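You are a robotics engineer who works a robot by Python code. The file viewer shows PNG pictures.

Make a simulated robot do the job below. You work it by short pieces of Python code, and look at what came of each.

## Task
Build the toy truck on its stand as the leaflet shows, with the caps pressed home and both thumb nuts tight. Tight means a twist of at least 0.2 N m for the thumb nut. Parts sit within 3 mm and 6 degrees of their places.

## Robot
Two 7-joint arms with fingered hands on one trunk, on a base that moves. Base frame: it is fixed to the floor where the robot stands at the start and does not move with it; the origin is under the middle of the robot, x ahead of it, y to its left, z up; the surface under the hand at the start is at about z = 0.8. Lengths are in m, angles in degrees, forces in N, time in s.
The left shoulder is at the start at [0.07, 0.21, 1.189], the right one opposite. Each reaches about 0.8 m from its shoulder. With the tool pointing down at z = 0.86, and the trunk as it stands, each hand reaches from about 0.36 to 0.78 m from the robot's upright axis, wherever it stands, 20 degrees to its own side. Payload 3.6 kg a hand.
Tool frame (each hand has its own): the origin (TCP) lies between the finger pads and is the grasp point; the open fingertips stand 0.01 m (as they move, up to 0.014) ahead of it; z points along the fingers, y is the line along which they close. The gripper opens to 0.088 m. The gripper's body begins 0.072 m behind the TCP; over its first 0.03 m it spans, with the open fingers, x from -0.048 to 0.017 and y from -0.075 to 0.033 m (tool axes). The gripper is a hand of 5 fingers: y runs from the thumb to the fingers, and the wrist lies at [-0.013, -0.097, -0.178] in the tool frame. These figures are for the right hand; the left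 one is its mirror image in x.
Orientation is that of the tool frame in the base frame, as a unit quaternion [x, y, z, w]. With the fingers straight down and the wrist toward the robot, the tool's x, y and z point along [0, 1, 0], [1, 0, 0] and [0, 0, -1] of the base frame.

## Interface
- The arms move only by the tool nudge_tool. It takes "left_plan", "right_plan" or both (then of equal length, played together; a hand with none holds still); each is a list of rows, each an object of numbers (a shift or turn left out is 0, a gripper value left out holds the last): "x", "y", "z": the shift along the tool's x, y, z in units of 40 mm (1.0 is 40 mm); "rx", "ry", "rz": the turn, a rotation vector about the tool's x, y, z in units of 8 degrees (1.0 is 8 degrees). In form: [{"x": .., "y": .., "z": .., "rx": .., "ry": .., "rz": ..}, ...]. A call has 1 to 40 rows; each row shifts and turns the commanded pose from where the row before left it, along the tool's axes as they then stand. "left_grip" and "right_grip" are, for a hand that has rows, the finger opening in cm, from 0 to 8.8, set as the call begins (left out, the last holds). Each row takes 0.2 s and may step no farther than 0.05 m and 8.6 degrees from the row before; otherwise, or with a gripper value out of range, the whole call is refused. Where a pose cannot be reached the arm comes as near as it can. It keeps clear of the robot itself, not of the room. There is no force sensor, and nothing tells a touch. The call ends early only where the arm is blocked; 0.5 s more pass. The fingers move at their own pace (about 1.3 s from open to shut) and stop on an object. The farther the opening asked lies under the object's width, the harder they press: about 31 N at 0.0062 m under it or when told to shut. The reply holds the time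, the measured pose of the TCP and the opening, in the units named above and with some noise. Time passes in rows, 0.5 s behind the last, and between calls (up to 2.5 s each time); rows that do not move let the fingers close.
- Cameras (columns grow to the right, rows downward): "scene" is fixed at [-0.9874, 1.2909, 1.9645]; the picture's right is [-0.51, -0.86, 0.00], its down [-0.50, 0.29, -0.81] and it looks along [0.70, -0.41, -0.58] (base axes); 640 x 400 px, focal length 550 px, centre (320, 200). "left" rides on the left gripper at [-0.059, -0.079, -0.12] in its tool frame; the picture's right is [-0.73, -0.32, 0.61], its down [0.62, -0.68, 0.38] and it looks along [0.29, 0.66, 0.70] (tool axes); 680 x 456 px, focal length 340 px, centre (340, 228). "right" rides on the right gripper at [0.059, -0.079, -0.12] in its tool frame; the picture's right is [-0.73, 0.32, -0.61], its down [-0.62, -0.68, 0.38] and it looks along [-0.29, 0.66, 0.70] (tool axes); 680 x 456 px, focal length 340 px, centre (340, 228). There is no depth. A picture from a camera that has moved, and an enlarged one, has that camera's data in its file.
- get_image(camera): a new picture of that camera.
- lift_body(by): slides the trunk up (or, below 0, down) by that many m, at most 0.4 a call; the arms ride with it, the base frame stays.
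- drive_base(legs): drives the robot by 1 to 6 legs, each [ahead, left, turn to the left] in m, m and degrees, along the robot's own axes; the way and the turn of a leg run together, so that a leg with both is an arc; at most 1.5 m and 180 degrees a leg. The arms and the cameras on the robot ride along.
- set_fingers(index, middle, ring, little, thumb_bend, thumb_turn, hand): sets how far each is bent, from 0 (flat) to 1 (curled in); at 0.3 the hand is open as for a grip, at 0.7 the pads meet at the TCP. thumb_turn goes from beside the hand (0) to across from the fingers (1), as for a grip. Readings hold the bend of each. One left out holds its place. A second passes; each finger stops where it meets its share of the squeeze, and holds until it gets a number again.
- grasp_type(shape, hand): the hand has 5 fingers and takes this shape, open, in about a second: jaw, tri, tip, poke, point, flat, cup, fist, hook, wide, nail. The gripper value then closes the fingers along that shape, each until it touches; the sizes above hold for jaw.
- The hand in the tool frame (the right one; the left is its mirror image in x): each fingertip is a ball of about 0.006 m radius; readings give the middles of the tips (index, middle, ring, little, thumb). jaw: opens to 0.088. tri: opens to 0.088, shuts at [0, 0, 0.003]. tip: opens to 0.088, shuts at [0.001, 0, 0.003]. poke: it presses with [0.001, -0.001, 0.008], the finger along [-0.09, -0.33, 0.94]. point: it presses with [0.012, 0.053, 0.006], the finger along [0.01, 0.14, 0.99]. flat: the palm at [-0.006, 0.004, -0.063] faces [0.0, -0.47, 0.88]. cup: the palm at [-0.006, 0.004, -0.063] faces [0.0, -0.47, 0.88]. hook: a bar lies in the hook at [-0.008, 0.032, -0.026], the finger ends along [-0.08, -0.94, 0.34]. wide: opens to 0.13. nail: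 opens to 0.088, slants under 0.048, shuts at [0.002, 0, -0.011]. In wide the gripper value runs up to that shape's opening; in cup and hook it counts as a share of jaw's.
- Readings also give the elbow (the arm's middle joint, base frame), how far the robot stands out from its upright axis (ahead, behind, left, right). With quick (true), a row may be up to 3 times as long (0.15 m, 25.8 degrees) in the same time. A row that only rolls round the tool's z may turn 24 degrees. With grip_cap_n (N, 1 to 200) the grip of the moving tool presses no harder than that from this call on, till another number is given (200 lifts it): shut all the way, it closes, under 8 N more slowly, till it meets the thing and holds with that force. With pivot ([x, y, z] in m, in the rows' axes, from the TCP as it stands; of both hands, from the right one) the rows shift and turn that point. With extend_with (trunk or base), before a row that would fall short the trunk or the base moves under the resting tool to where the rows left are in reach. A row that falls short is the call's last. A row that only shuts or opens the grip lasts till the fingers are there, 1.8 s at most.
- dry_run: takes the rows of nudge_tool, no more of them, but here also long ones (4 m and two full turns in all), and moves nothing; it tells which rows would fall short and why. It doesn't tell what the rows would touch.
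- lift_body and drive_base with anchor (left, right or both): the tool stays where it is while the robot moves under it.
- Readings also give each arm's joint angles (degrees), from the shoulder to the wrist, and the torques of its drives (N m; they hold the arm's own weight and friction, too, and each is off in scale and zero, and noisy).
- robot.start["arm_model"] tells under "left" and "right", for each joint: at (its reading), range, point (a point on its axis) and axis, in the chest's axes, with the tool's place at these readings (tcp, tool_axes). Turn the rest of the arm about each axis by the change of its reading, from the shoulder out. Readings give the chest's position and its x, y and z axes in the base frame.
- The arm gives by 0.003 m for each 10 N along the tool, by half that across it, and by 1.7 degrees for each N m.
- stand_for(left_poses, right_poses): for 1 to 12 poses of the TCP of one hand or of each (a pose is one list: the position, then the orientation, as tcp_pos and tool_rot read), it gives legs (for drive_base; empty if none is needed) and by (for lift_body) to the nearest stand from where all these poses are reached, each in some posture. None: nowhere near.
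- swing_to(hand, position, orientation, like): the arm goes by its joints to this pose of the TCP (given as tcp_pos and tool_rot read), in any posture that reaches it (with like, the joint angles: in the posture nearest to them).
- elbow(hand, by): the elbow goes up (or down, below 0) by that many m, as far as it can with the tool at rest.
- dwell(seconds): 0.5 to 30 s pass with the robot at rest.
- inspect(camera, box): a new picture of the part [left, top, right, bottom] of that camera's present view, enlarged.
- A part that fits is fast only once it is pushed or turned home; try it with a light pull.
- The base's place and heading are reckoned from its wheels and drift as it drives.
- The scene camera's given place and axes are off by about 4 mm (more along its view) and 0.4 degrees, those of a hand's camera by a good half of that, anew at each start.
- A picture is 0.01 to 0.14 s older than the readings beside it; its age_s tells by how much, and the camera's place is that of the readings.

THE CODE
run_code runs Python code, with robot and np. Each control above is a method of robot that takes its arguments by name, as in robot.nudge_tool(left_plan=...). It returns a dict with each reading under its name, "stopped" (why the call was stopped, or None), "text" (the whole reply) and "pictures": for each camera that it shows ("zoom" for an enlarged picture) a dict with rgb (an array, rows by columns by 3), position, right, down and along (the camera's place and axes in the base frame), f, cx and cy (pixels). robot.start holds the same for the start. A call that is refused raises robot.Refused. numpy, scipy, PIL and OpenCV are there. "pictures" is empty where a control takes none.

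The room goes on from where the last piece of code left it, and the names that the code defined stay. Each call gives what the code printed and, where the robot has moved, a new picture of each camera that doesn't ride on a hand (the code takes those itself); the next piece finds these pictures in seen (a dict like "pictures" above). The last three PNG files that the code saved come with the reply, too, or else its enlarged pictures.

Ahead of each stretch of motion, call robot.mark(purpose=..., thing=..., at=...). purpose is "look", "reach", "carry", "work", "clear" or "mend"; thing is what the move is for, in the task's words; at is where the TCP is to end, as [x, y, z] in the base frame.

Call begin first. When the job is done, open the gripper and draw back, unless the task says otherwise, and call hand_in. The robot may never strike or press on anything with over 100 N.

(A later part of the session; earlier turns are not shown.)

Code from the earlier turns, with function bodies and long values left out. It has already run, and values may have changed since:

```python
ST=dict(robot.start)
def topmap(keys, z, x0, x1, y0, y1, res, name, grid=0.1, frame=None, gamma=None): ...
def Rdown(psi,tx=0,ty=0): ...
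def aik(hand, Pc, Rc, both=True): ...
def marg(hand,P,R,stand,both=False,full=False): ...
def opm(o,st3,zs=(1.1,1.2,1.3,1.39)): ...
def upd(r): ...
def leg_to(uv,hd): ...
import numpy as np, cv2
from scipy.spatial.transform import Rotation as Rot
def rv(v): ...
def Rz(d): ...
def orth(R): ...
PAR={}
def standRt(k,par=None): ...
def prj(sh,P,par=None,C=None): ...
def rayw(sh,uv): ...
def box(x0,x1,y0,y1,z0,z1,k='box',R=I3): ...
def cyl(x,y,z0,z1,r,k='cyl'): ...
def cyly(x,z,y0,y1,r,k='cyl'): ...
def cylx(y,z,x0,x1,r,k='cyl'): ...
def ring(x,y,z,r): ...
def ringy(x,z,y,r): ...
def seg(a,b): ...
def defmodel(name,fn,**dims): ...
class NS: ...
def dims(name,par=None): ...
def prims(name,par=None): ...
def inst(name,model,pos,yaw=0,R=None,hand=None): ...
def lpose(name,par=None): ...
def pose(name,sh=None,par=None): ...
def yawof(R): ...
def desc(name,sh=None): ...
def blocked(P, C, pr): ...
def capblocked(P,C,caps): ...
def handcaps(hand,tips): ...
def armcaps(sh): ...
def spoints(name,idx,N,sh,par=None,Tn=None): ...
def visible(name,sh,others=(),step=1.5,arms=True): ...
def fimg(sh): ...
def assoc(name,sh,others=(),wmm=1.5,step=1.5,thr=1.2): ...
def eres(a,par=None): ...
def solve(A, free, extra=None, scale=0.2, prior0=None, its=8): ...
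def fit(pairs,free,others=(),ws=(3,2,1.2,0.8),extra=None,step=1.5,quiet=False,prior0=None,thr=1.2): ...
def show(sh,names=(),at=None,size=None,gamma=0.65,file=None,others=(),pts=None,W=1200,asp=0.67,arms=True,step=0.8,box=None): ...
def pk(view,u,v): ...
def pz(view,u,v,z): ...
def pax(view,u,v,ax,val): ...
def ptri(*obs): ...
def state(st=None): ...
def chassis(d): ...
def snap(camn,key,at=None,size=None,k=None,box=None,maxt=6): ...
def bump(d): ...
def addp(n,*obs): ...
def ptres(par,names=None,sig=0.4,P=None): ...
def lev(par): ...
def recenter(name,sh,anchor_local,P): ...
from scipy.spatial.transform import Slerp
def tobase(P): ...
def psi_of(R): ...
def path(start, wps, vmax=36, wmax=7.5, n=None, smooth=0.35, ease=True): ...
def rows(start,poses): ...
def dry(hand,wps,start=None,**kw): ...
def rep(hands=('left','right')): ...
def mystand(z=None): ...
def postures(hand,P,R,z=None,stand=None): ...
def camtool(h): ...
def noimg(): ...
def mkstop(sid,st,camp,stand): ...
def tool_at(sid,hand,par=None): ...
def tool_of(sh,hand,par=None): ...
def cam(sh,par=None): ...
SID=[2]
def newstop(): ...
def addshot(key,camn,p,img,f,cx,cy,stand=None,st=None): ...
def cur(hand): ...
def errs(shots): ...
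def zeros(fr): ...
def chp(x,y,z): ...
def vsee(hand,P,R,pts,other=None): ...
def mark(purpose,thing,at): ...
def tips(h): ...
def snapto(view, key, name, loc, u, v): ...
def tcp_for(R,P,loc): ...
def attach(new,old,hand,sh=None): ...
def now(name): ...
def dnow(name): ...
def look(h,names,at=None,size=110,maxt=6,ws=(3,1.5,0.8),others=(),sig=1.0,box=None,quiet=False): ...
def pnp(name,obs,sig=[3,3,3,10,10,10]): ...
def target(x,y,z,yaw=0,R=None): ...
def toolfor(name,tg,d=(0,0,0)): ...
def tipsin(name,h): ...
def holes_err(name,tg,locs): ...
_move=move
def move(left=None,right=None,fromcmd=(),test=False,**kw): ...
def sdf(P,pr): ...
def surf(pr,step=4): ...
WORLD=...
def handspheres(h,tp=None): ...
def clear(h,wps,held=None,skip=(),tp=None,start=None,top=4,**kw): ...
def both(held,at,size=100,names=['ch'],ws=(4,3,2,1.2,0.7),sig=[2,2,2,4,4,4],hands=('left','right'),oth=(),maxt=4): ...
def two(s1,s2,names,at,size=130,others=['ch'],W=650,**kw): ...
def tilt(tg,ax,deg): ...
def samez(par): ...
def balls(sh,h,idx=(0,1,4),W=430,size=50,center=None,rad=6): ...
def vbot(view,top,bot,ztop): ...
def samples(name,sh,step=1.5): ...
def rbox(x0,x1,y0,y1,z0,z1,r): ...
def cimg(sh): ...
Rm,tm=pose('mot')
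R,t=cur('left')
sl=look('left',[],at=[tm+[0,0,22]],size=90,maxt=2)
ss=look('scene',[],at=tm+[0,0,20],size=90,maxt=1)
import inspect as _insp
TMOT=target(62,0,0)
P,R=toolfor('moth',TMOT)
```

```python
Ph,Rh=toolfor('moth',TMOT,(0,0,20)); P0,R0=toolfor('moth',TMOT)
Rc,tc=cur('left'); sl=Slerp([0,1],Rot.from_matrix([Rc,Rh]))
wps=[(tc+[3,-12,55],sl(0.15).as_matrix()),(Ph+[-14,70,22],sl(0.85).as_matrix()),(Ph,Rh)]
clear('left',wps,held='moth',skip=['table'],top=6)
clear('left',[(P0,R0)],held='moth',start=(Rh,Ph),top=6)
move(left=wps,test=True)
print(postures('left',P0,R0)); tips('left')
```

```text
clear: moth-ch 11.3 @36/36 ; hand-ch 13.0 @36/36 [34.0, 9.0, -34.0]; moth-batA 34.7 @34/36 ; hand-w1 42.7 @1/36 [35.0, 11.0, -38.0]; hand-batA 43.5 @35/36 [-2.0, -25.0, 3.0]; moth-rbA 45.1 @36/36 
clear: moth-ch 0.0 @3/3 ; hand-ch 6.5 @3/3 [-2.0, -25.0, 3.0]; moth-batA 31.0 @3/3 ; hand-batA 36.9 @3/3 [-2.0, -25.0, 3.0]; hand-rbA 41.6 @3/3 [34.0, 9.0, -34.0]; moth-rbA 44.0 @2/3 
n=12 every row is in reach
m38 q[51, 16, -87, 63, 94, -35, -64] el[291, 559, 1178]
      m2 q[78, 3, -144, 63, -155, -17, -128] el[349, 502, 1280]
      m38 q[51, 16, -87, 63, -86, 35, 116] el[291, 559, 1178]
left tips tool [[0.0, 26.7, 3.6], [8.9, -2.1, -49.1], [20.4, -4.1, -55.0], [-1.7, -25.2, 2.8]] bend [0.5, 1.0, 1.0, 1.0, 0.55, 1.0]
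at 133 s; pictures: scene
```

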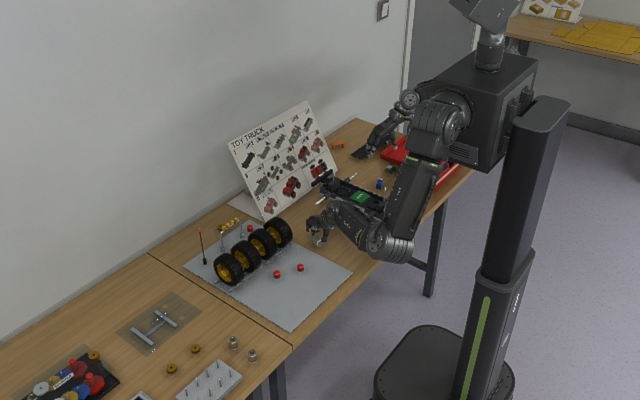

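```python
mark('carry','motor',P0)
move(left=wps,hold=0)
ss=both('moth',chp(62,0,20),size=100)
holes_err('moth',TMOT,[(0,-19,0),(0,19,0)]); tips('left')
two(ss[0],ss[1],['moth','ch'],chp(62,0,20),size=110)
```

```text
left rows 12 at [480.  259.3 896.7] off [ 0.8 -0.6 -1.9] deg [ 0.03 -0.08 -0.03] w 31.7 q [41.6, 15.2, -66.7, 68.0, 75.2, -47.2, -60.4]
stop 56 t 136.0 chest z 1.3656
err_56_left [-0.    0.    0.02 -0.78 -0.47  0.6 ]
err_56_right [-0.01 -0.01  0.02  0.07 -0.2  -0.63]
  moth/L56 n=81/81 med=0.05 in0.3=91%
  moth/R56 n=80/84 med=0.07 in0.3=82%
moth errors [[-0.1, -3.92, 14.93], [0.59, -3.95, 16.24]] rot [ 1.97  0.17 -1.04]
left tips tool [[-1.1, 21.2, 3.1], [8.9, -2.1, -49.1], [20.4, -4.1, -55.0], [0.2, -22.0, 2.1]] bend [0.55, 1.0, 1.0, 1.0, 0.56, 1.0]
at 136 s; pictures: scene, c.png
```

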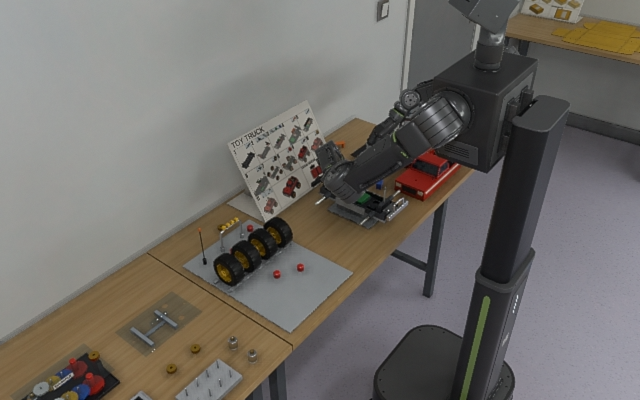

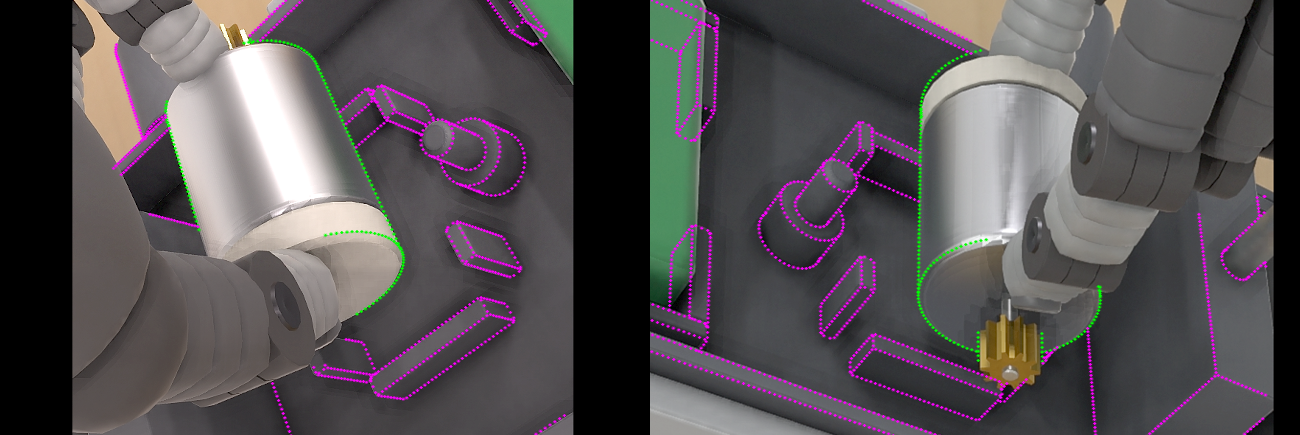

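```python
P,R=toolfor('moth',TMOT,(0,0,9))
move(left=[(P,R,8)])
ss=both('moth',chp(62,0,14),size=100)
holes_err('moth',TMOT,[(0,-19,0),(0,19,0)]); tips('left'); print(dims('mot'))
two(ss[0],ss[1],['moth','ch'],chp(62,0,14),size=90)
```

```text
left rows 2 at [478.3 262.9 890.6] off [-0.5 -0.8 -0.1] deg [-0.02  0.17  0.15] w 31.7 q [40.0, 15.9, -65.5, 67.5, 77.0, -45.4, -63.0]
stop 57 t 136.9 chest z 1.3656
err_57_left [-0.    0.01  0.01  0.49  1.16  0.02]
err_57_right [-0.01 -0.02  0.02  0.   -0.2  -0.54]
  moth/L57 n=83/83 med=0.05 in0.3=86%
  moth/R57 n=81/85 med=0.11 in0.3=85%
moth errors [[-0.1, 0.35, 8.94], [-0.25, 0.35, 8.85]] rot [-0.13  0.12  0.22]
left tips tool [[-1.1, 21.2, 3.1], [8.9, -2.1, -49.1], [20.4, -4.1, -55.0], [0.2, -22.0, 2.1]] bend [0.55, 1.0, 1.0, 1.0, 0.56, 1.0]
<NS object at 0x7f11c9d71d10>
at 137 s; pictures: scene, c.png
```

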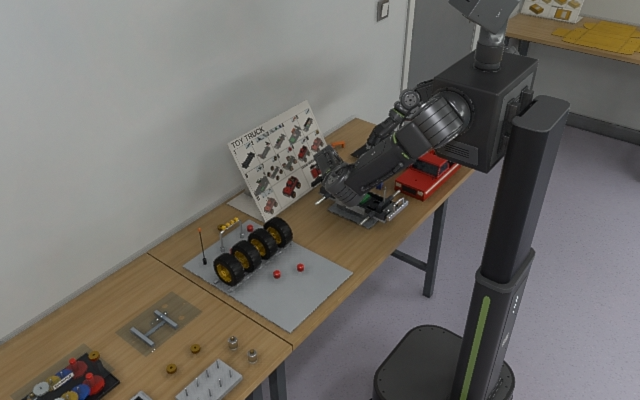

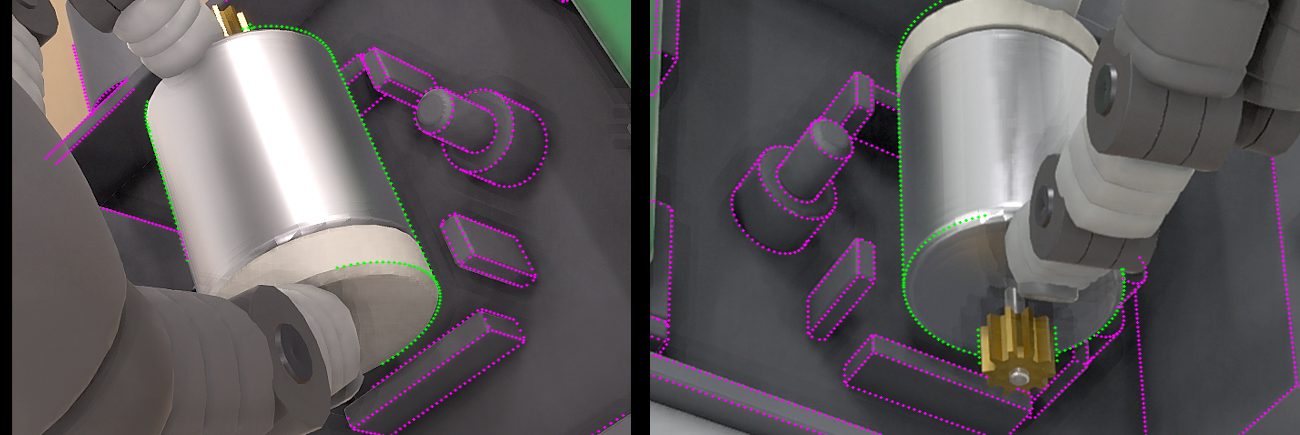

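```python
P,R=toolfor('moth',TMOT,(0,0,-0.6))
move(left=[(P,R,4)])
ss=both('moth',chp(62,0,10),size=100)
holes_err('moth',TMOT,[(0,-19,0),(0,19,0)]); tips('left')
two(ss[0],ss[1],['moth','ch'],chp(62,0,10),size=90)
```

```text
left rows 4 at [478.9 263.2 881. ] off [-0.  -0.5 -0.1] deg [-0.14  0.03  0.22] w 31.7 q [39.6, 14.8, -65.2, 65.0, 77.8, -44.9, -65.2]
stop 58 t 138.1 chest z 1.3663
err_58_left [0.   0.   0.01 0.53 0.4  1.08]
err_58_right [-0.01 -0.01  0.02 -0.02 -0.17 -0.61]
  moth/L58 n=65/65 med=0.07 in0.3=90%
  moth/R58 n=61/62 med=0.05 in0.3=85%
moth errors [[0.48, 0.02, 0.65], [-0.07, -0.01, -0.75]] rot [-2.12 -0.21  0.84]
left tips tool [[-1.1, 21.2, 3.1], [8.9, -2.1, -49.1], [20.4, -4.1, -55.0], [-2.1, -21.8, 2.4]] bend [0.55, 1.0, 1.0, 1.0, 0.56, 1.0]
at 138 s; pictures: scene, c.png
```

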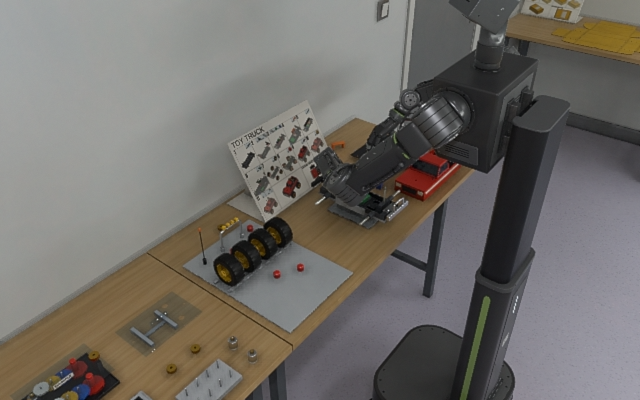

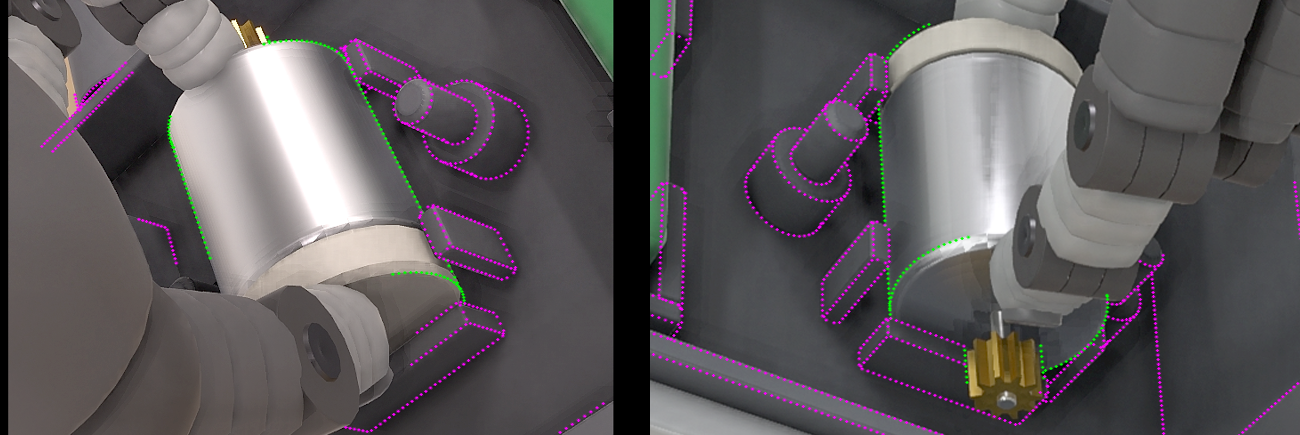

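```python
mark('clear','motor',cur('left')[1]+[0,0,60])
move(left=[],lg=44,n=0)
Rm,tm=now('moth'); inst('motA','mot',TMOT[1],R=TMOT[0])
sl_=look('left',['ch'],at=chp(62,0,10),size=100,others=['motA'],quiet=True,maxt=4); sr_=look('right',['ch'],at=chp(62,0,10),size=100,others=['motA'],quiet=True,maxt=4)
fit([('motA',sl_),('motA',sr_)],{'pose_motA':[2,2,2,4,4,4]},others=['ch']); holes_err('motA',TMOT,[(0,-19,0),(0,19,0)]); WORLD.append('motA'); tips('left')
two(sl_,sr_,['motA','ch'],chp(62,0,10),size=90)
snap('right','Rsv',at=np.array([443,83,812.]),size=90,maxt=2)
show('Rsv',['servo'],at=np.array([443,83,812.]),size=110,W=900,file='d.png')
print(prims('servo'))
```

```text
left rows 1 at [479.3 263.2 881.2] off [-0.1 -0.4 -0.9] deg [ 0.01  0.16 -0.01] w 43.6 q [39.5, 14.8, -65.2, 64.9, 77.9, -44.8, -65.3]
stop 59 t 139.8 chest z 1.3663
err_59_left [ 0.    0.    0.01  0.36 -0.    0.14]
err_59_right [-0.01 -0.01  0.02  0.01 -0.23 -0.59]
  motA/L59 n=82/83 med=0.11 in0.3=95%
  motA/R59 n=61/61 med=0.06 in0.3=90%
motA errors [[0.15, -0.27, -0.12], [-0.01, -0.28, -1.06]] rot [-1.42  0.07  0.24]
left tips tool [[-0.1, 27.4, 3.3], [7.9, -3.5, -39.8], [21.2, -5.2, -46.9], [0.7, -29.0, 2.8]] bend [0.5, 0.93, 0.96, 0.97, 0.5, 1.0]
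[('box', array([ 0.    ,  0.    , 11.3286]), array([ 9.9107, 19.8568, 11.3286]), array([[1., 0., 0.],
       [0., 1., 0.],
       [0., 0., 1.]])), ('box', array([ 0.    , -9.3177, 28.2826]), array([9.4992, 3.4129, 0.0907]), array([[1., 0., 0.],
       [0., 1., 0.],
       [0., 0., 1.]]))]
at 140 s; pictures: scene, c.png, d.png.png
```

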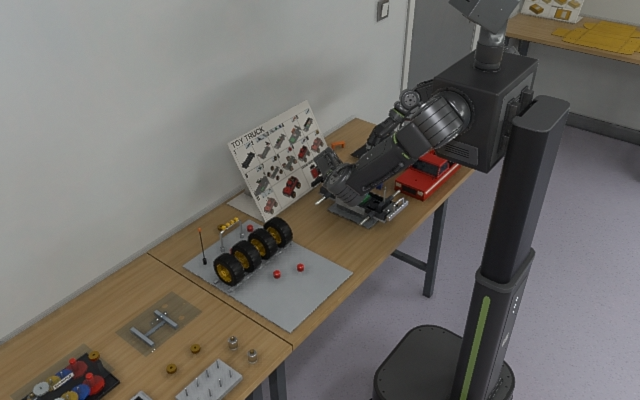

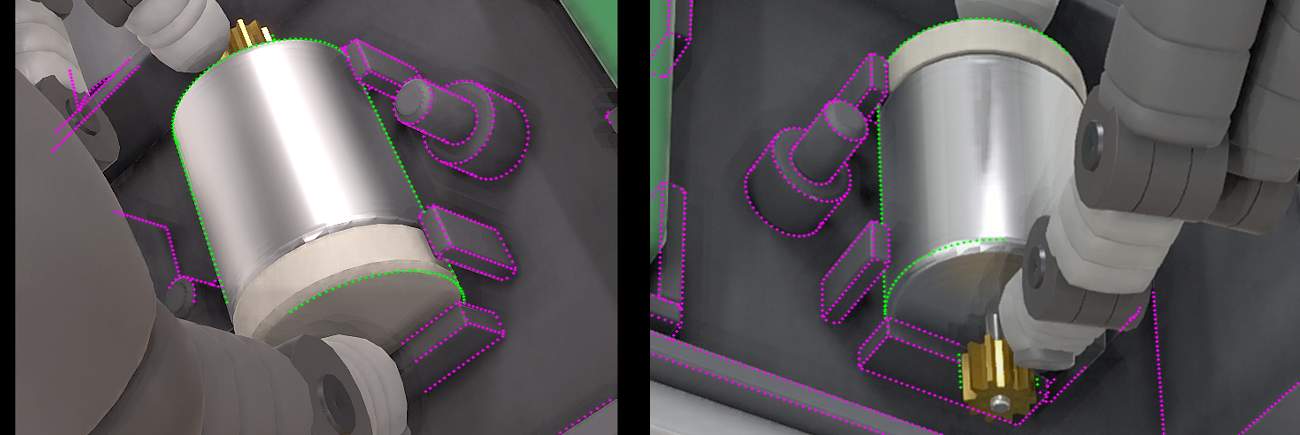

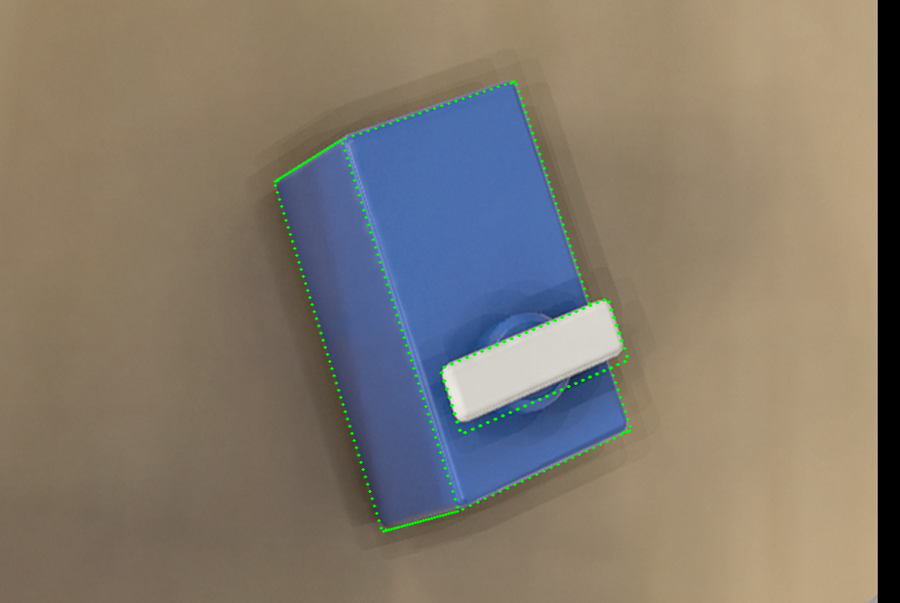

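```python
Rs,ts=pose('servo'); print(desc('servo'))
psi_s=yawof('servo')+90 if False else np.degrees(np.arctan2(Rs[1,1],Rs[0,1]))
Rg=Rdown(psi_s); Pg=tcp_for(Rg,ts+[0,0,17],(0,0,3.2)); print(psi_s,Pg)
print(postures('right',Pg,Rg)); TSV=target(-68,0,0)
Rp=Rdown(90); Pp=tcp_for(Rp,TSV[1]+[0,0,17],(0,0,3.2)); print(postures('right',Pp,Rp))
for P_,ps in [((400,430,950),-70),((380,420,950),-60),((400,400,950),-90),((420,420,950),-90),((400,440,940),-80),((360,430,950),-60)]:
    R_=Rdown(ps); print(P_,ps,vsee('left',np.array(P_,float),R_,[chp(-68,20,0),chp(-78,-20,10),chp(-58,20,10),chp(-68,0,30)],other=(Pp+[0,0,12],Rp)),marg('left',np.array(P_)/1000,R_,mystand()))
```

```text
servo: [443.06  82.78 800.44]  rx 0.00 ry 0.00 yaw 21.86
111.857847187666 [443.063   82.78   820.6354]
m7 q[65, -6, 135, 43, -91, -74, -161] el[323, 96, 1217]
      m22 q[56, 29, -106, 43, 137, -58, -123] el[282, -39, 1200]
      m7 q[65, -6, 135, 43, 89, 74, 19] el[323, 96, 1217]
      m25 q[60, 27, -119, 43, -30, 56, 53] el[293, -33, 1212]
m49 q[50, 35, -97, 94, 74, -32, -35] el[256, -69, 1191]
      m34 q[34, 34, -76, 94, -112, 45, 138] el[211, -66, 1148]
(400, 430, 950) -70 [(457, 131, 298, 'X'), (453, 84, 318, 'X'), (440, 130, 292, 'X'), (436, 90, 291, 'X')] 37.45306368408228
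(380, 420, 950) -60 [(466, 144, 286, 'X'), (471, 92, 303, 'ok'), (449, 142, 281, 'X'), (450, 100, 278, 'X')] 30.130406176701058
(400, 400, 950) -90 [(413, 174, 292, 'X'), (395, 134, 314, 'X'), (397, 176, 286, 'X'), (384, 141, 286, 'X')] 43.708270902799995
(420, 420, 950) -90 [(420, 144, 306, 'X'), (403, 107, 330, 'X'), (405, 146, 299, 'X'), (393, 112, 301, 'X')] 42.318150333511596
(400, 440, 940) -80 [(416, 127, 306, 'X'), (406, 86, 330, 'X'), (400, 127, 300, 'X'), (392, 91, 303, 'X')] 42.812394528542654
(360, 430, 950) -60 [(441, 143, 297, 'X'), (445, 94, 315, 'ok'), (424, 140, 293, 'X'), (424, 101, 290, 'X')] 26.53092565975328
at 140 s; pictures: none, as the robot has not moved
```

```python
pts=[chp(-78,20,5),chp(-78,-20,5),chp(-58,20,5),chp(-58,-20,10),chp(-78,20,25),chp(-58,20,25),chp(-78,-20,25),chp(-58,-20,25)]
res=[]
for u in range(340,521,20):
  for v in range(330,471,20):
    for z in (950,970):
      for ps in (-110,-90,-70,-50):
        P_=np.array([u,v,z],float); R_=Rdown(ps)
        s=vsee('left',P_,R_,pts,other=(Pp+[0,0,12],Rp)); n=sum(x[3]=='ok' for x in s)
        if n>=4: res.append((n,u,v,z,ps,s[0][2],round(marg('left',P_/1000,R_,mystand()))))
res.sort(key=lambda x:(-x[0],x[5])); print(res[:40])
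```

```text
[(7, 340, 330, 950, -50, 243, 23), (7, 340, 350, 950, -50, 249, 22), (7, 340, 330, 970, -50, 260, 20), (7, 340, 350, 970, -50, 266, 19), (6, 340, 370, 950, -50, 257, 21), (6, 340, 350, 950, -70, 258, 27), (6, 340, 390, 950, -50, 266, 21), (6, 340, 370, 970, -50, 274, 18), (6, 340, 410, 950, -50, 277, 21), (6, 340, 390, 970, -50, 282, 18), (6, 340, 430, 950, -50, 288, 20), (6, 340, 410, 970, -50, 292, 17), (6, 340, 430, 970, -50, 303, 17), (5, 360, 330, 950, -50, 236, 27), (5, 360, 350, 950, -50, 242, 26), (5, 340, 330, 950, -70, 249, 28), (5, 360, 370, 950, -50, 250, 25), (5, 360, 330, 970, -50, 254, 24), (5, 360, 390, 950, -50, 260, 24), (5, 340, 330, 970, -70, 266, 25), (5, 340, 370, 950, -70, 268, 26), (5, 360, 410, 950, -50, 270, 24), (5, 340, 350, 970, -70, 274, 24), (5, 360, 390, 970, -50, 276, 21), (5, 340, 390, 950, -70, 279, 26), (5, 340, 370, 970, -70, 284, 23), (5, 340, 410, 950, -70, 291, 26), (5, 340, 390, 970, -70, 294, 23), (5, 340, 450, 950, -50, 300, 21), (5, 340, 470, 950, -50, 313, 21), (5, 340, 450, 970, -50, 315, 18), (5, 340, 470, 970, -50, 327, 18), (4, 380, 330, 950, -50, 230, 30), (4, 380, 350, 950, -50, 237, 29), (4, 380, 330, 950, -70, 238, 35), (4, 360, 330, 950, -70, 243, 31), (4, 380, 370, 950, -50, 245, 28), (4, 380, 330, 970, -50, 248, 27), (4, 380, 350, 950, -70, 248, 34), (4, 360, 350, 950, -70, 252, 31)]
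at 140 s; pictures: none, as the robot has not moved
```

```python
mark('reach','servo',Pg)
upd(robot.grasp_type(shape='tri',hand='right')); newstop()
Rl,tl=cur('left'); Rr_,tr_=cur('right')
wl=[(tl+[0,0,45],Rl),(np.array([440,330,965.]),Rdown(-75)),(np.array([348,405,955.]),Rdown(-55))]
wr=[(Pg+[0,0,45],Rg),(Pg,Rg,14)]
clear('left',wl,skip=['table']); clear('right',wr,skip=['table'])
move(left=wl,right=wr,test=True)
```

```text
clear: hand-motA 3.3 @1/27 [-0.0, 27.0, 3.0]; hand-ch 5.7 @1/27 [34.0, 13.0, -32.0]; hand-batA 40.1 @1/27 [1.0, -29.0, 3.0]; hand-rbA 45.7 @1/27 [34.0, 13.0, -32.0]
clear: hand-servo 15.9 @36/36 [-22.0, 23.0, -23.0]; hand-ch 38.0 @36/36 [-37.0, 24.0, -58.0]; hand-batA 96.5 @22/36 [-7.0, 50.0, 3.0]
n=12 every row is in reach
at 141 s; pictures: scene
```

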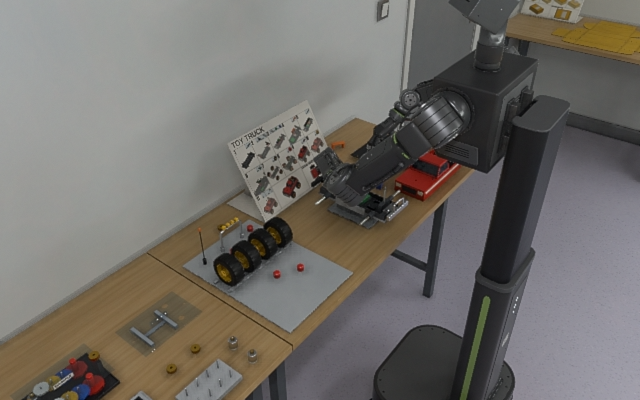

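```python
move(left=wl,right=wr,rg=62)
s=look('right',['servo'],at=ts+[0,0,12],size=80,maxt=2,sig=1.5)
tipsin('servo','right')
show(s,['servo'],at=ts+[0,0,12],size=130,W=800,file='c')
```

```text
left rows 12 at [346.7 406.  955.6] off [-1.3  1.   0.6] deg [ 0.07 -0.44 -0.53] w 43.6 q [20.8, 52.2, -59.1, 122.4, 39.1, -48.8, 6.1]
right rows 12 at [442.8  82.6 821.3] off [-0.3 -0.2  0.6] deg [ 0.13 -0.01  0.18] w 62.5 q [41.9, 29.7, -68.7, 45.3, 102.8, -68.4, -115.0]
stop 61 t 144.1 chest z 1.3662
  servo/R61 n=197/197 med=0.14 in0.3=82%
err_61_right [ 0.    0.   -0.    0.66  0.21 -0.08]
right tips tool [[7.4, 36.6, 3.3], [-7.1, 37.3, 3.0], [-21.4, -5.6, -46.2], [-0.3, -36.8, 3.5]] bend [0.42, 0.42, 0.95, 0.96, 0.42, 0.99]
tips in servo [[-7.2, 36.5, 17.5], [7.3, 37.2, 17.8], [0.8, -36.9, 17.2]]
at 144 s; pictures: scene, c.png
```

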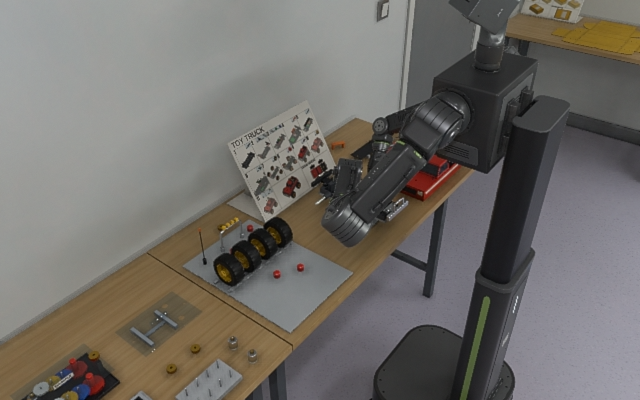

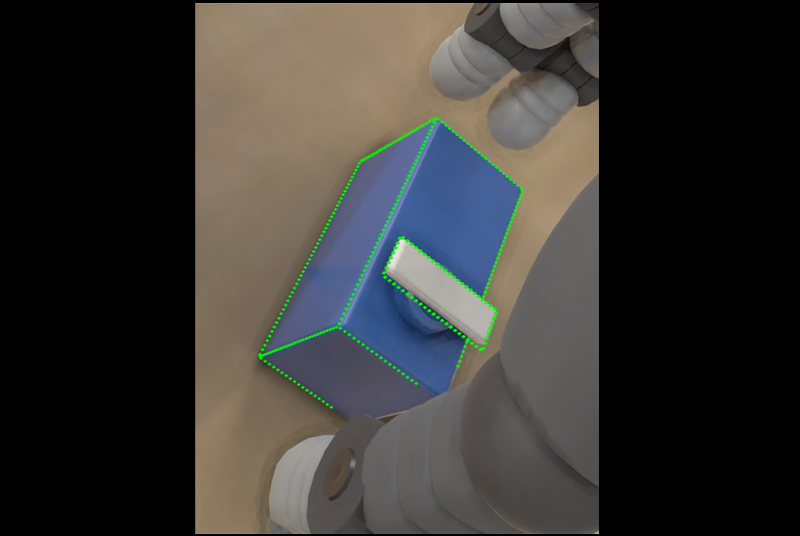

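```python
move(right=[],rg=0,cap=18,n=0)
attach('svh','servo','right')
snap('right','R%d'%SID[0],at=ts+[0,0,12],size=80,maxt=2); s='R%d'%SID[0]
fit([('svh',s)],{'pose_svh':[2,2,1,2,2,4]}); print(dnow('svh')); tipsin('svh','right')
WORLD.remove('servo')
Ph,Rh=toolfor('svh',TSV,(0,0,13)); P0,R0=toolfor('svh',TSV)
Rc,tc=cur('right'); sl=Slerp([0,1],Rot.from_matrix([Rc,Rh]))
wps=[(tc+[-3,5,70],sl(0.15).as_matrix()),(Ph+[12,-55,45],sl(0.8).as_matrix()),(Ph+[0,0,25],Rh),(Ph,Rh,15)]
clear('right',wps,held='svh',skip=['table'],top=6); clear('right',[(P0,R0)],held='svh',start=(Rh,Ph),top=6)
move(right=wps,test=True)
show(s,['svh'],at=ts+[0,0,12],size=100,W=700,file='c')
```

```text
right rows 1 at [442.8  82.5 821.2] off [-0.6 -0.3 -0. ] deg [ 0.01  0.   -0.  ] w 31.7 q [41.9, 29.7, -68.7, 45.3, 102.8, -68.4, -115.0]
stop 62 t 146.2 chest z 1.3662
  svh/R62 n=140/140 med=0.06 in0.3=98%
svh: [443.26  81.12 800.07] rx -1.43 ry 0.44 yaw 20.67
right tips tool [[6.9, 22.9, 2.9], [-8.5, 20.7, 3.5], [-20.4, -6.1, -50.1], [0.7, -24.9, 2.7]] bend [0.56, 0.56, 0.98, 0.99, 0.55, 1.0]
tips in svh [[-7.5, 23.8, 18.8], [7.9, 21.9, 18.3], [-0.2, -23.9, 17.7]]
clear: svh-ch 3.5 @33/33 ; hand-ch 14.9 @33/33 [1.0, -25.0, 3.0]; svh-batA 27.4 @33/33 ; hand-batA 28.0 @33/33 [-8.0, 21.0, 4.0]; hand-fbA 38.9 @33/33 [7.0, 23.0, 3.0]; svh-fbA 42.0 @33/33 
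clear: svh-ch 0.0 @3/3 ; hand-ch 1.9 @3/3 [1.0, -25.0, 3.0]; hand-batA 23.5 @3/3 [-8.0, 21.0, 4.0]; svh-batA 27.4 @3/3 ; hand-fbA 37.3 @3/3 [7.0, 28.0, -6.0]; svh-fbA 42.0 @1/3 
n=11 every row is in reach
at 146 s; pictures: scene, c.png
```

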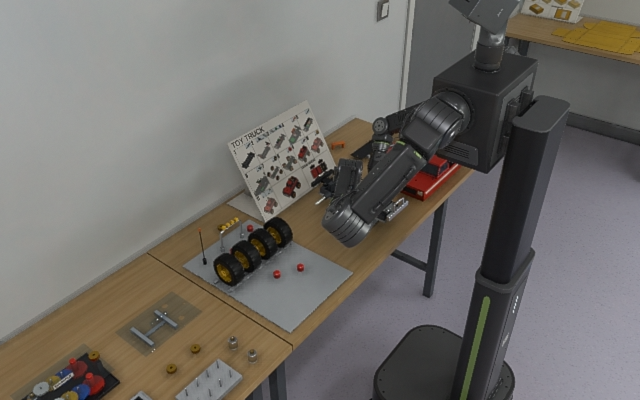

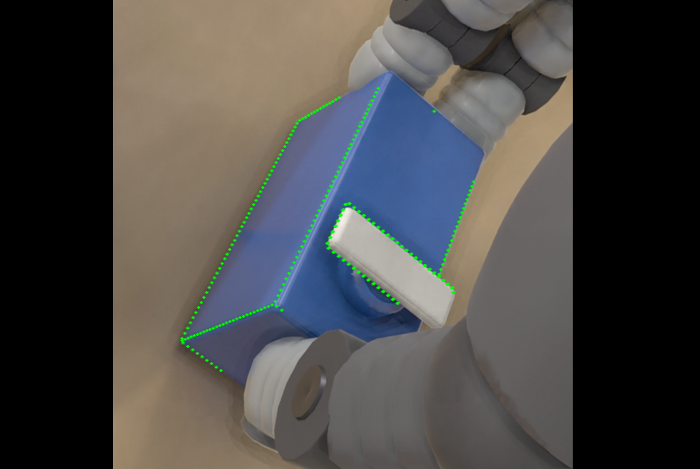

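```python
mark('carry','servo',P0)
move(right=wps)
ss=both('svh',chp(-68,0,20),size=100,oth=['batA'])
holes_err('svh',TSV,[(0,-20,0),(0,20,0)]); tipsin('svh','right')
two(ss[0],ss[1],['svh','ch'],chp(-68,0,18),size=110)
```

```text
right rows 11 at [350.9 263.8 887.7] off [ 0.3  0.3 -0.1] deg [-0.08  0.28  0.13] w 31.3 q [37.2, 36.4, -78.6, 97.2, 70.8, -42.8, -42.7]
stop 63 t 149.3 chest z 1.3666
err_63_left [-0.01  0.02  0.05 -0.18 -0.2  -0.18]
err_63_right [ 0.   -0.    0.02  0.26 -0.84 -0.53]
  svh/L63 n=109/109 med=0.10 in0.3=90%
  svh/R63 n=137/140 med=0.07 in0.3=96%
svh errors [[0.18, -1.07, 12.97], [0.06, -1.07, 12.92]] rot [-0.06  0.58  0.18]
right tips tool [[6.9, 22.9, 2.9], [-8.5, 20.7, 3.5], [-20.7, -6.4, -54.3], [0.7, -24.9, 2.7]] bend [0.56, 0.56, 1.0, 1.0, 0.55, 1.0]
tips in svh [[-7.3, 24.3, 18.1], [8.1, 22.5, 17.7], [0.0, -23.3, 17.1]]
at 149 s; pictures: scene, c.png
```

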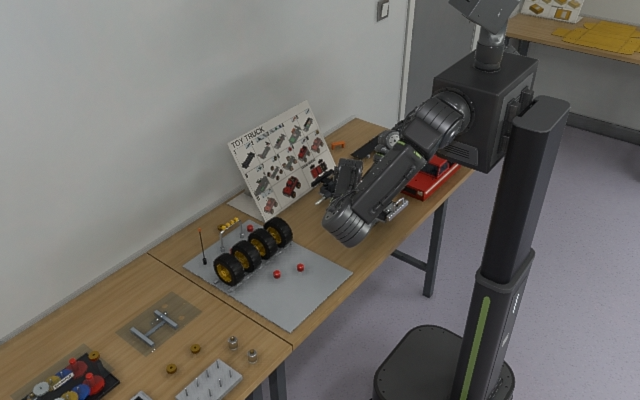

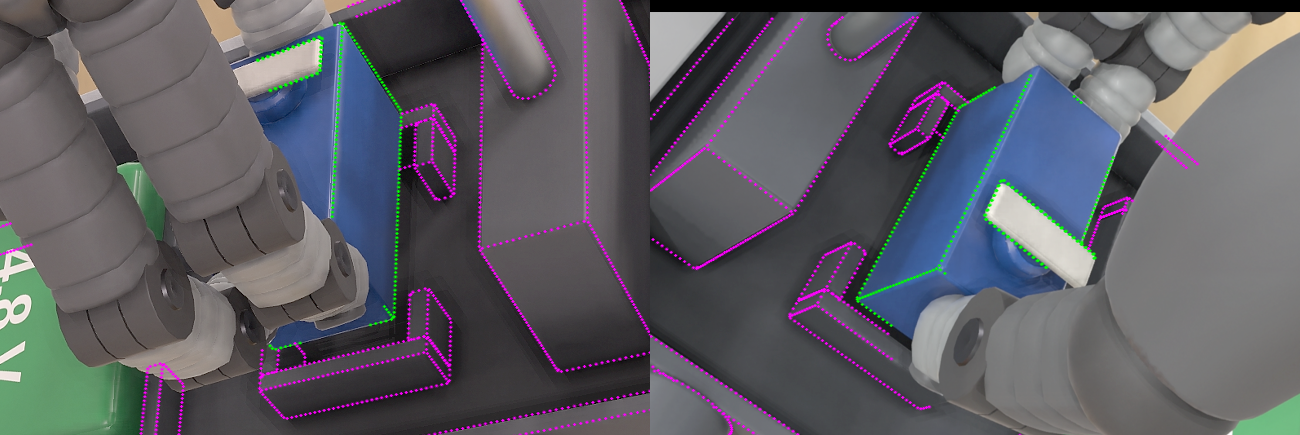

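```python
P1,R1=toolfor('svh',TSV,(0,0,11)); P0,R0=toolfor('svh',TSV,(0,0,-0.4))
move(right=[(P1,R1,1.6),(P0,R0,4)],smooth=0.1)
ss=both('svh',chp(-68,0,12),size=100,oth=['batA'])
holes_err('svh',TSV,[(0,-20,0),(0,20,0)]); tipsin('svh','right')
two(ss[0],ss[1],['svh','ch'],chp(-68,0,10),size=100)
```

```text
right rows 6 at [350.5 264.7 874.3] off [-0.4  0.7  0.6] deg [-0.16 -0.2   0.2 ] w 31.3 q [36.2, 35.4, -79.0, 95.1, 70.2, -41.3, -44.1]
stop 64 t 150.8 chest z 1.3667
err_64_left [-0.01  0.02  0.04 -0.1  -0.22 -0.17]
err_64_right [ 0.   -0.    0.01  0.45 -0.75  0.05]
  svh/L64 n=75/75 med=0.07 in0.3=97%
  svh/R64 n=111/111 med=0.07 in0.3=97%
svh errors [[0.22, -0.1, 0.66], [-0.0, -0.1, 0.26]] rot [-0.58 -0.05  0.32]
right tips tool [[7.5, 20.9, 2.8], [-8.5, 20.7, 3.5], [-20.7, -6.4, -54.3], [0.7, -24.9, 2.7]] bend [0.56, 0.56, 1.0, 1.0, 0.55, 1.0]
tips in svh [[-7.8, 22.2, 18.0], [8.2, 22.4, 17.6], [-0.1, -23.4, 16.7]]
at 151 s; pictures: scene, c.png
```

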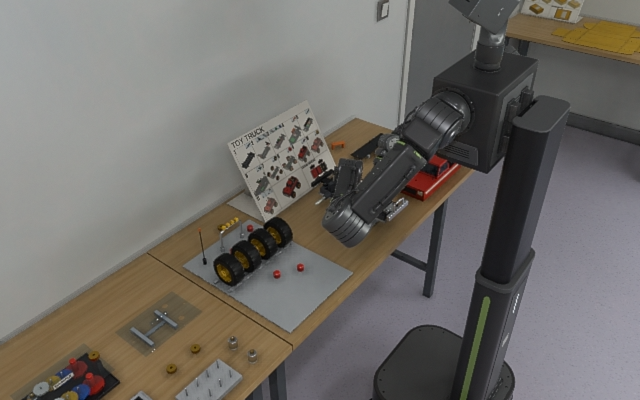

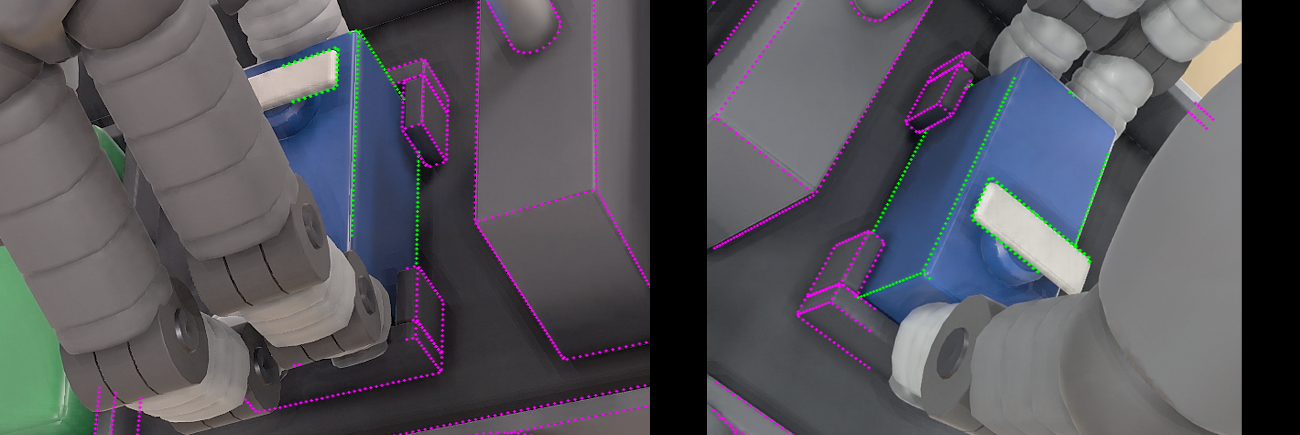

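```python
mark('clear','servo',cur('right')[1]+[0,0,80])
move(right=[],rg=47,n=0)
inst('svA','servo',TSV[1],R=TSV[0]); WORLD.append('svA')
sl_=look('left',['ch'],at=chp(-68,0,10),size=100,others=['svA','batA'],quiet=True,maxt=2); sr_=look('right',['ch'],at=chp(-68,0,10),size=100,others=['svA','batA'],quiet=True,maxt=2)
fit([('svA',sl_),('svA',sr_)],{'pose_svA':[2,2,2,4,4,4]},others=['ch']); holes_err('svA',TSV,[(0,-19,0),(0,19,0)]); noimg()
print([ (k,ST[k]) for k in ST if 'stands' in k or 'trunk' in k or 'robot' in k]); print(mystand())
def bestz(h,P,R,u,v,hd,zs=np.arange(1.12,1.401,0.04)):
    m=[marg(h,np.array(P)/1000,R,(u,v,z,hd)) for z in zs]; i=int(np.argmax(m)); return m[i],zs[i]
tasks={'clR':[('right',(738,-56,822),Rdown(-34.6)),('right',(481,262,890),Rdown(90))],
'clR2':[('right',(738,-56,822),Rdown(145.4)),('right',(481,262,890),Rdown(90))],
'dkR':[('right',(624,-138,816),Rdown(0)),('right',(419,262,960),Rdown(-90))],
'dkL':[('left',(624,-138,816),Rdown(0)),('left',(419,262,960),Rdown(-90))],
'pcbR':[('right',(461,-31,816),Rdown(96)),('right',(425,262,900),Rdown(90))],
'pcbL':[('left',(461,-31,816),Rdown(-84)),('left',(425,262,900),Rdown(-90))]}
for hd in (-20,0,20):
  for v in (0.3,0.2,0.1,0.0,-0.1):
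    print(hd,v,' | '.join(k+' '+' '.join('%d@%.2f'%bestz(h,P,R,0.03,v,hd) for h,P,R in t) for k,t in tasks.items()))
```

```text
right rows 1 at [349.8 264.5 873.3] off [-1.1  0.5 -1.1] deg [-0.06  0.17  0.12] w 47.0 q [36.1, 35.4, -79.1, 94.9, 70.2, -41.2, -44.2]
stop 65 t 152.4 chest z 1.3666
err_65_left [-0.01  0.    0.03 -0.16 -0.29 -0.21]
err_65_right [ 0.   -0.    0.02  0.75 -0.54 -0.02]
  svA/L65 n=86/86 med=0.08 in0.3=94%
  svA/R65 n=145/145 med=0.06 in0.3=95%
svA errors [[0.06, -0.24, 0.74], [-0.46, -0.25, 0.02]] rot [-1.08  0.    0.78]
[('trunk travel left (down, up)', [-0.902, 0.038]), ('robot x, y, heading', [-0.1248, 0.2657, 21.8]), ('stands out', [0.433, 0.267, 0.509, 0.434])]
(np.float64(-0.015212045526341105), np.float64(0.29578621278028583), np.float64(1.3666), 0.10000000000000142)
-20 0.3 clR -49@1.12 32@1.12 | clR2 -234@1.12 32@1.12 | dkR 43@1.12 -4@1.20 | dkL -113@1.12 34@1.40 | pcbR 18@1.20 37@1.12 | pcbL 24@1.12 46@1.40
-20 0.2 clR -42@1.12 18@1.12 | clR2 -218@1.12 18@1.12 | dkR 44@1.16 -2@1.40 | dkL -31@1.12 29@1.40 | pcbR 28@1.24 23@1.12 | pcbL 42@1.16 42@1.40
-20 0.1 clR -51@1.12 0@1.12 | clR2 -214@1.12 0@1.12 | dkR 38@1.16 -17@1.12 | dkL 19@1.12 32@1.40 | pcbR 33@1.28 5@1.12 | pcbL 51@1.32 44@1.40
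-20 0.0 clR -75@1.12 -14@1.12 | clR2 -223@1.12 -14@1.12 | dkR 28@1.12 -98@1.12 | dkL 28@1.32 29@1.32 | pcbR 31@1.12 -4@1.28 | pcbL 58@1.40 41@1.40
-20 -0.1 clR -113@1.12 -81@1.12 | clR2 -243@1.12 -81@1.12 | dkR 14@1.12 -183@1.12 | dkL 37@1.40 26@1.32 | pcbR 16@1.12 -43@1.12 | pcbL 62@1.40 29@1.40
0 0.3 clR 35@1.16 45@1.40 | clR2 -163@1.12 45@1.40 | dkR 55@1.24 6@1.12 | dkL -179@1.12 45@1.40 | pcbR 26@1.24 48@1.40 | pcbL -9@1.12 45@1.36
0 0.2 clR 32@1.20 43@1.24 | clR2 -145@1.12 43@1.24 | dkR 53@1.28 -2@1.24 | dkL -99@1.12 43@1.40 | pcbR 36@1.32 44@1.32 | pcbL 16@1.12 49@1.40
0 0.1 clR 25@1.16 28@1.12 | clR2 -139@1.12 28@1.12 | dkR 49@1.32 -6@1.36 | dkL -26@1.12 43@1.40 | pcbR 42@1.36 31@1.12 | pcbL 34@1.12 47@1.40
0 0.0 clR -2@1.12 8@1.12 | clR2 -147@1.12 8@1.12 | dkR 42@1.32 -49@1.12 | dkL 12@1.12 41@1.40 | pcbR 45@1.32 12@1.12 | pcbL 46@1.24 40@1.36
0 -0.1 clR -42@1.12 -23@1.12 | clR2 -168@1.12 -23@1.12 | dkR 33@1.28 -139@1.12 | dkL 26@1.16 29@1.40 | pcbR 41@1.20 -8@1.24 | pcbL 50@1.36 29@1.36
20 0.3 clR 41@1.28 55@1.40 | clR2 -110@1.12 55@1.40 | dkR 65@1.24 5@1.36 | dkL -231@1.12 28@1.12 | pcbR 29@1.28 42@1.40 | pcbL -48@1.12 27@1.12
20 0.2 clR 37@1.32 53@1.40 | clR2 -84@1.12 53@1.40 | dkR 64@1.32 3@1.36 | dkL -156@1.12 39@1.28 | pcbR 40@1.32 48@1.40 | pcbL -4@1.20 39@1.24
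20 0.1 clR 35@1.32 47@1.36 | clR2 -73@1.12 47@1.36 | dkR 57@1.40 -1@1.20 | dkL -87@1.12 39@1.40 | pcbR 49@1.36 47@1.40 | pcbL 8@1.12 39@1.40
20 0.0 clR 26@1.28 38@1.16 | clR2 -76@1.12 38@1.16 | dkR 48@1.40 -4@1.28 | dkL -27@1.12 34@1.40 | pcbR 56@1.36 38@1.12 | pcbL 25@1.12 33@1.36
20 -0.1 clR 19@1.20 18@1.12 | clR2 -95@1.12 18@1.12 | dkR 42@1.40 -79@1.12 | dkL 0@1.12 24@1.40 | pcbR 54@1.36 19@1.12 | pcbL 39@1.12 23@1.32
at 152 s; pictures: scene, none.png
```

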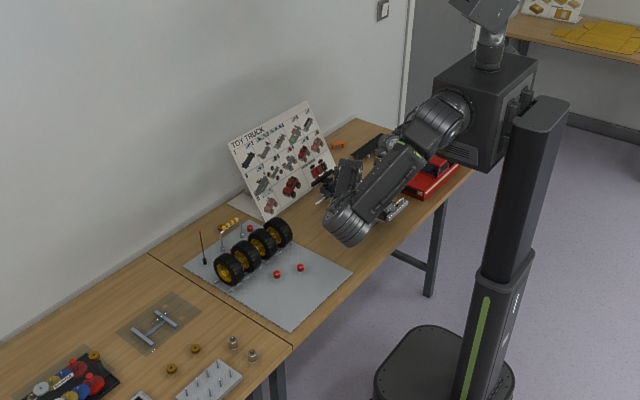

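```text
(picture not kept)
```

```python
import itertools,time
t0=time.time()
def mm(poses,st): return [marg(h,np.array(P,float)/1000,R,st) for h,P,R in poses]
L=[('left',(738,-56,822),Rdown(-34.6)),('left',(481,262,885),Rdown(-90)),('left',(624,-138,816),Rdown(0)),('left',(419,262,965),Rdown(-90)),('left',(419,262,892),Rdown(-90)),('left',(461,-31,816),Rdown(-84)),
   ('right',(440,80,960),Rdown(60)),('right',(450,205,900),Rdown(80))]
res=[]
for u,v,hd,z in itertools.product((0.03,0.06,0.09),(0.1,0.05,0,-0.05),(-10,-20,-30),(1.24,1.3,1.35,1.4)):
    m_=mm(L,(u,v,z,hd)); res.append((round(min(m_)),u,v,hd,z,np.round(m_).astype(int).tolist()))
res.sort(reverse=True)
for r in res[:14]: print(r)
print(time.time()-t0)
res=[]
for u,v,hd,z,ty in itertools.product((-0.015,0.03),(0.3,0.36),(0,10,20),(1.24,1.32,1.4),(-40,-20,20,40)):
    Rr=[('right',(738,-56,822),Rdown(-34.6)),('right',(481,262,885),Rdown(90)),('right',(624,-138,816),Rdown(0,0,ty)),('right',(419,262,965),Rdown(-90,0,ty)),('right',(419,262,892),Rdown(-90,0,ty)),('right',(461,-31,816),Rdown(96))]
    m_=mm(Rr,(u,v,z,hd)); res.append((round(min(m_)),u,v,hd,z,ty,np.round(m_).astype(int).tolist()))
res.sort(reverse=True)
for r in res[:10]: print(r)
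```

```text
(12, 0.09, 0, -10, 1.3, [30, 41, 21, 19, 29, 44, 31, 12])
(12, 0.09, 0, -10, 1.24, [38, 33, 20, 14, 21, 33, 28, 12])
(11, 0.06, 0, -10, 1.24, [31, 36, 22, 19, 26, 39, 32, 11])
(10, 0.09, 0.05, -20, 1.3, [40, 32, 22, 11, 21, 41, 32, 10])
(9, 0.09, 0.05, -10, 1.24, [28, 28, 15, 9, 16, 38, 22, 22])
(9, 0.06, 0.05, -20, 1.24, [42, 29, 22, 10, 17, 35, 31, 9])
(7, 0.09, 0.1, -20, 1.3, [26, 28, 13, 7, 17, 47, 30, 19])
(7, 0.09, 0.1, -30, 1.35, [30, 33, 23, 12, 17, 50, 32, 7])
(7, 0.06, 0.05, -20, 1.3, [22, 37, 23, 16, 26, 46, 31, 7])
(6, 0.06, 0.1, -20, 1.24, [30, 26, 17, 6, 13, 41, 32, 18])
(6, 0.03, 0.05, -20, 1.24, [26, 35, 24, 16, 23, 41, 30, 6])
(5, 0.09, 0.1, -30, 1.3, [48, 25, 22, 5, 15, 40, 31, 9])
(5, 0.09, 0.05, -20, 1.24, [46, 24, 20, 5, 13, 31, 30, 11])
(5, 0.06, 0.1, -30, 1.3, [36, 30, 25, 9, 19, 44, 29, 5])
1.1817455291748047
(5, 0.03, 0.3, 10, 1.24, 20, [38, 38, 44, 6, 5, 28])
(2, 0.03, 0.3, 20, 1.32, -20, [22, 41, 56, 2, 2, 28])
(2, 0.03, 0.3, 20, 1.24, 20, [41, 30, 44, 5, 2, 28])
(2, 0.03, 0.3, 20, 1.24, -20, [41, 30, 49, 2, 2, 28])
(2, 0.03, 0.3, 10, 1.24, -20, [38, 38, 46, 2, 3, 28])
(2, -0.015, 0.3, 20, 1.24, 20, [20, 40, 32, 2, 2, 24])
(1, 0.03, 0.36, 10, 1.24, -20, [22, 37, 54, 1, 2, 20])
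(0, -0.015, 0.3, 20, 1.24, -20, [20, 40, 52, 0, 0, 24])
(-1, 0.03, 0.36, 20, 1.24, -20, [42, 30, 60, -1, 1, 21])
(-2, 0.03, 0.36, 20, 1.24, 20, [42, 30, 22, 0, -2, 21])
at 152 s; pictures: none, as the robot has not moved
```

```python
L=[('left',(738,-56,822),Rdown(-34.6)),('left',(481,262,885),Rdown(-90)),('left',(624,-138,816),Rdown(0)),('left',(419,262,965),Rdown(-90)),('left',(419,262,892),Rdown(-90)),
   ('right',(461,-31,816),Rdown(6)),('right',(425,262,900),Rdown(0)),('right',(425,262,900),Rdown(90)),('right',(380,-260,1000),Rdown(70))]
res=[]
for u,v,hd,z in itertools.product((0.02,0.04,0.06,0.08),(0.06,0.03,0,-0.03,-0.06),(-5,-10,-15,-20,-25),(1.24,1.27,1.3,1.33,1.366)):
    m_=mm(L,(u,v,z,hd)); res.append((round(min(m_[:5])),u,v,hd,z,np.round(m_).astype(int).tolist()))
res.sort(reverse=True)
for r in res[:25]: print(r)
```

```text
(27, 0.06, -0.03, -15, 1.3, [32, 37, 27, 27, 28, 19, -6, -21, 19])
(27, 0.04, -0.03, -15, 1.27, [30, 33, 27, 27, 35, 20, -5, -2, 21])
(27, 0.02, -0.03, -20, 1.27, [28, 28, 27, 29, 30, 21, -24, -28, 30])
(26, 0.08, -0.03, -15, 1.33, [32, 37, 27, 27, 26, 22, -10, -21, 18])
(25, 0.08, -0.03, -10, 1.3, [32, 37, 25, 25, 25, 18, -24, -9, 12])
(25, 0.08, -0.06, -10, 1.3, [38, 33, 25, 29, 29, 17, -15, -20, 10])
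(25, 0.06, -0.03, -10, 1.27, [30, 36, 25, 25, 33, 16, -24, -9, 13])
(25, 0.06, -0.06, -5, 1.24, [32, 29, 25, 29, 28, 14, -28, -9, 6])
(25, 0.06, -0.06, -10, 1.27, [37, 31, 25, 29, 36, 15, -12, -21, 11])
(25, 0.04, -0.03, -10, 1.24, [25, 32, 25, 27, 33, 18, -25, -11, 16])
(25, 0.04, -0.06, -10, 1.24, [33, 26, 25, 29, 33, 17, -12, -23, 14])
(25, 0.04, -0.06, -15, 1.27, [36, 31, 25, 31, 31, 18, -30, -23, 19])
(25, 0.04, -0.06, -15, 1.24, [45, 27, 25, 27, 32, 17, -22, -14, 18])
(25, 0.02, -0.06, -15, 1.24, [32, 27, 25, 26, 30, 18, -31, -27, 22])
(25, 0.02, -0.06, -20, 1.24, [44, 28, 25, 27, 32, 16, -40, -40, 27])
(24, 0.08, -0.06, -5, 1.27, [33, 32, 24, 28, 35, 14, -28, -9, 4])
(24, 0.08, -0.06, -15, 1.3, [48, 31, 24, 28, 24, 16, -24, -9, 14])
(24, 0.06, -0.03, -15, 1.27, [43, 35, 24, 24, 32, 18, -31, -17, 17])
(24, 0.06, -0.06, -15, 1.27, [47, 27, 24, 28, 32, 16, -22, -11, 15])
(24, 0.04, -0.03, -15, 1.24, [41, 31, 24, 25, 31, 19, -32, -19, 20])
(24, 0.04, -0.03, -20, 1.3, [31, 31, 27, 29, 24, 21, -24, -25, 28])
(24, 0.04, -0.03, -20, 1.27, [43, 26, 24, 26, 31, 20, -14, -14, 25])
(24, 0.02, 0, -25, 1.27, [36, 24, 25, 24, 30, 22, -9, -21, 35])
(24, 0.02, -0.03, -15, 1.24, [24, 29, 27, 29, 35, 20, -6, -6, 24])
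(24, 0.02, -0.03, -20, 1.24, [40, 27, 24, 27, 34, 20, -15, -19, 28])
at 152 s; pictures: none, as the robot has not moved
```

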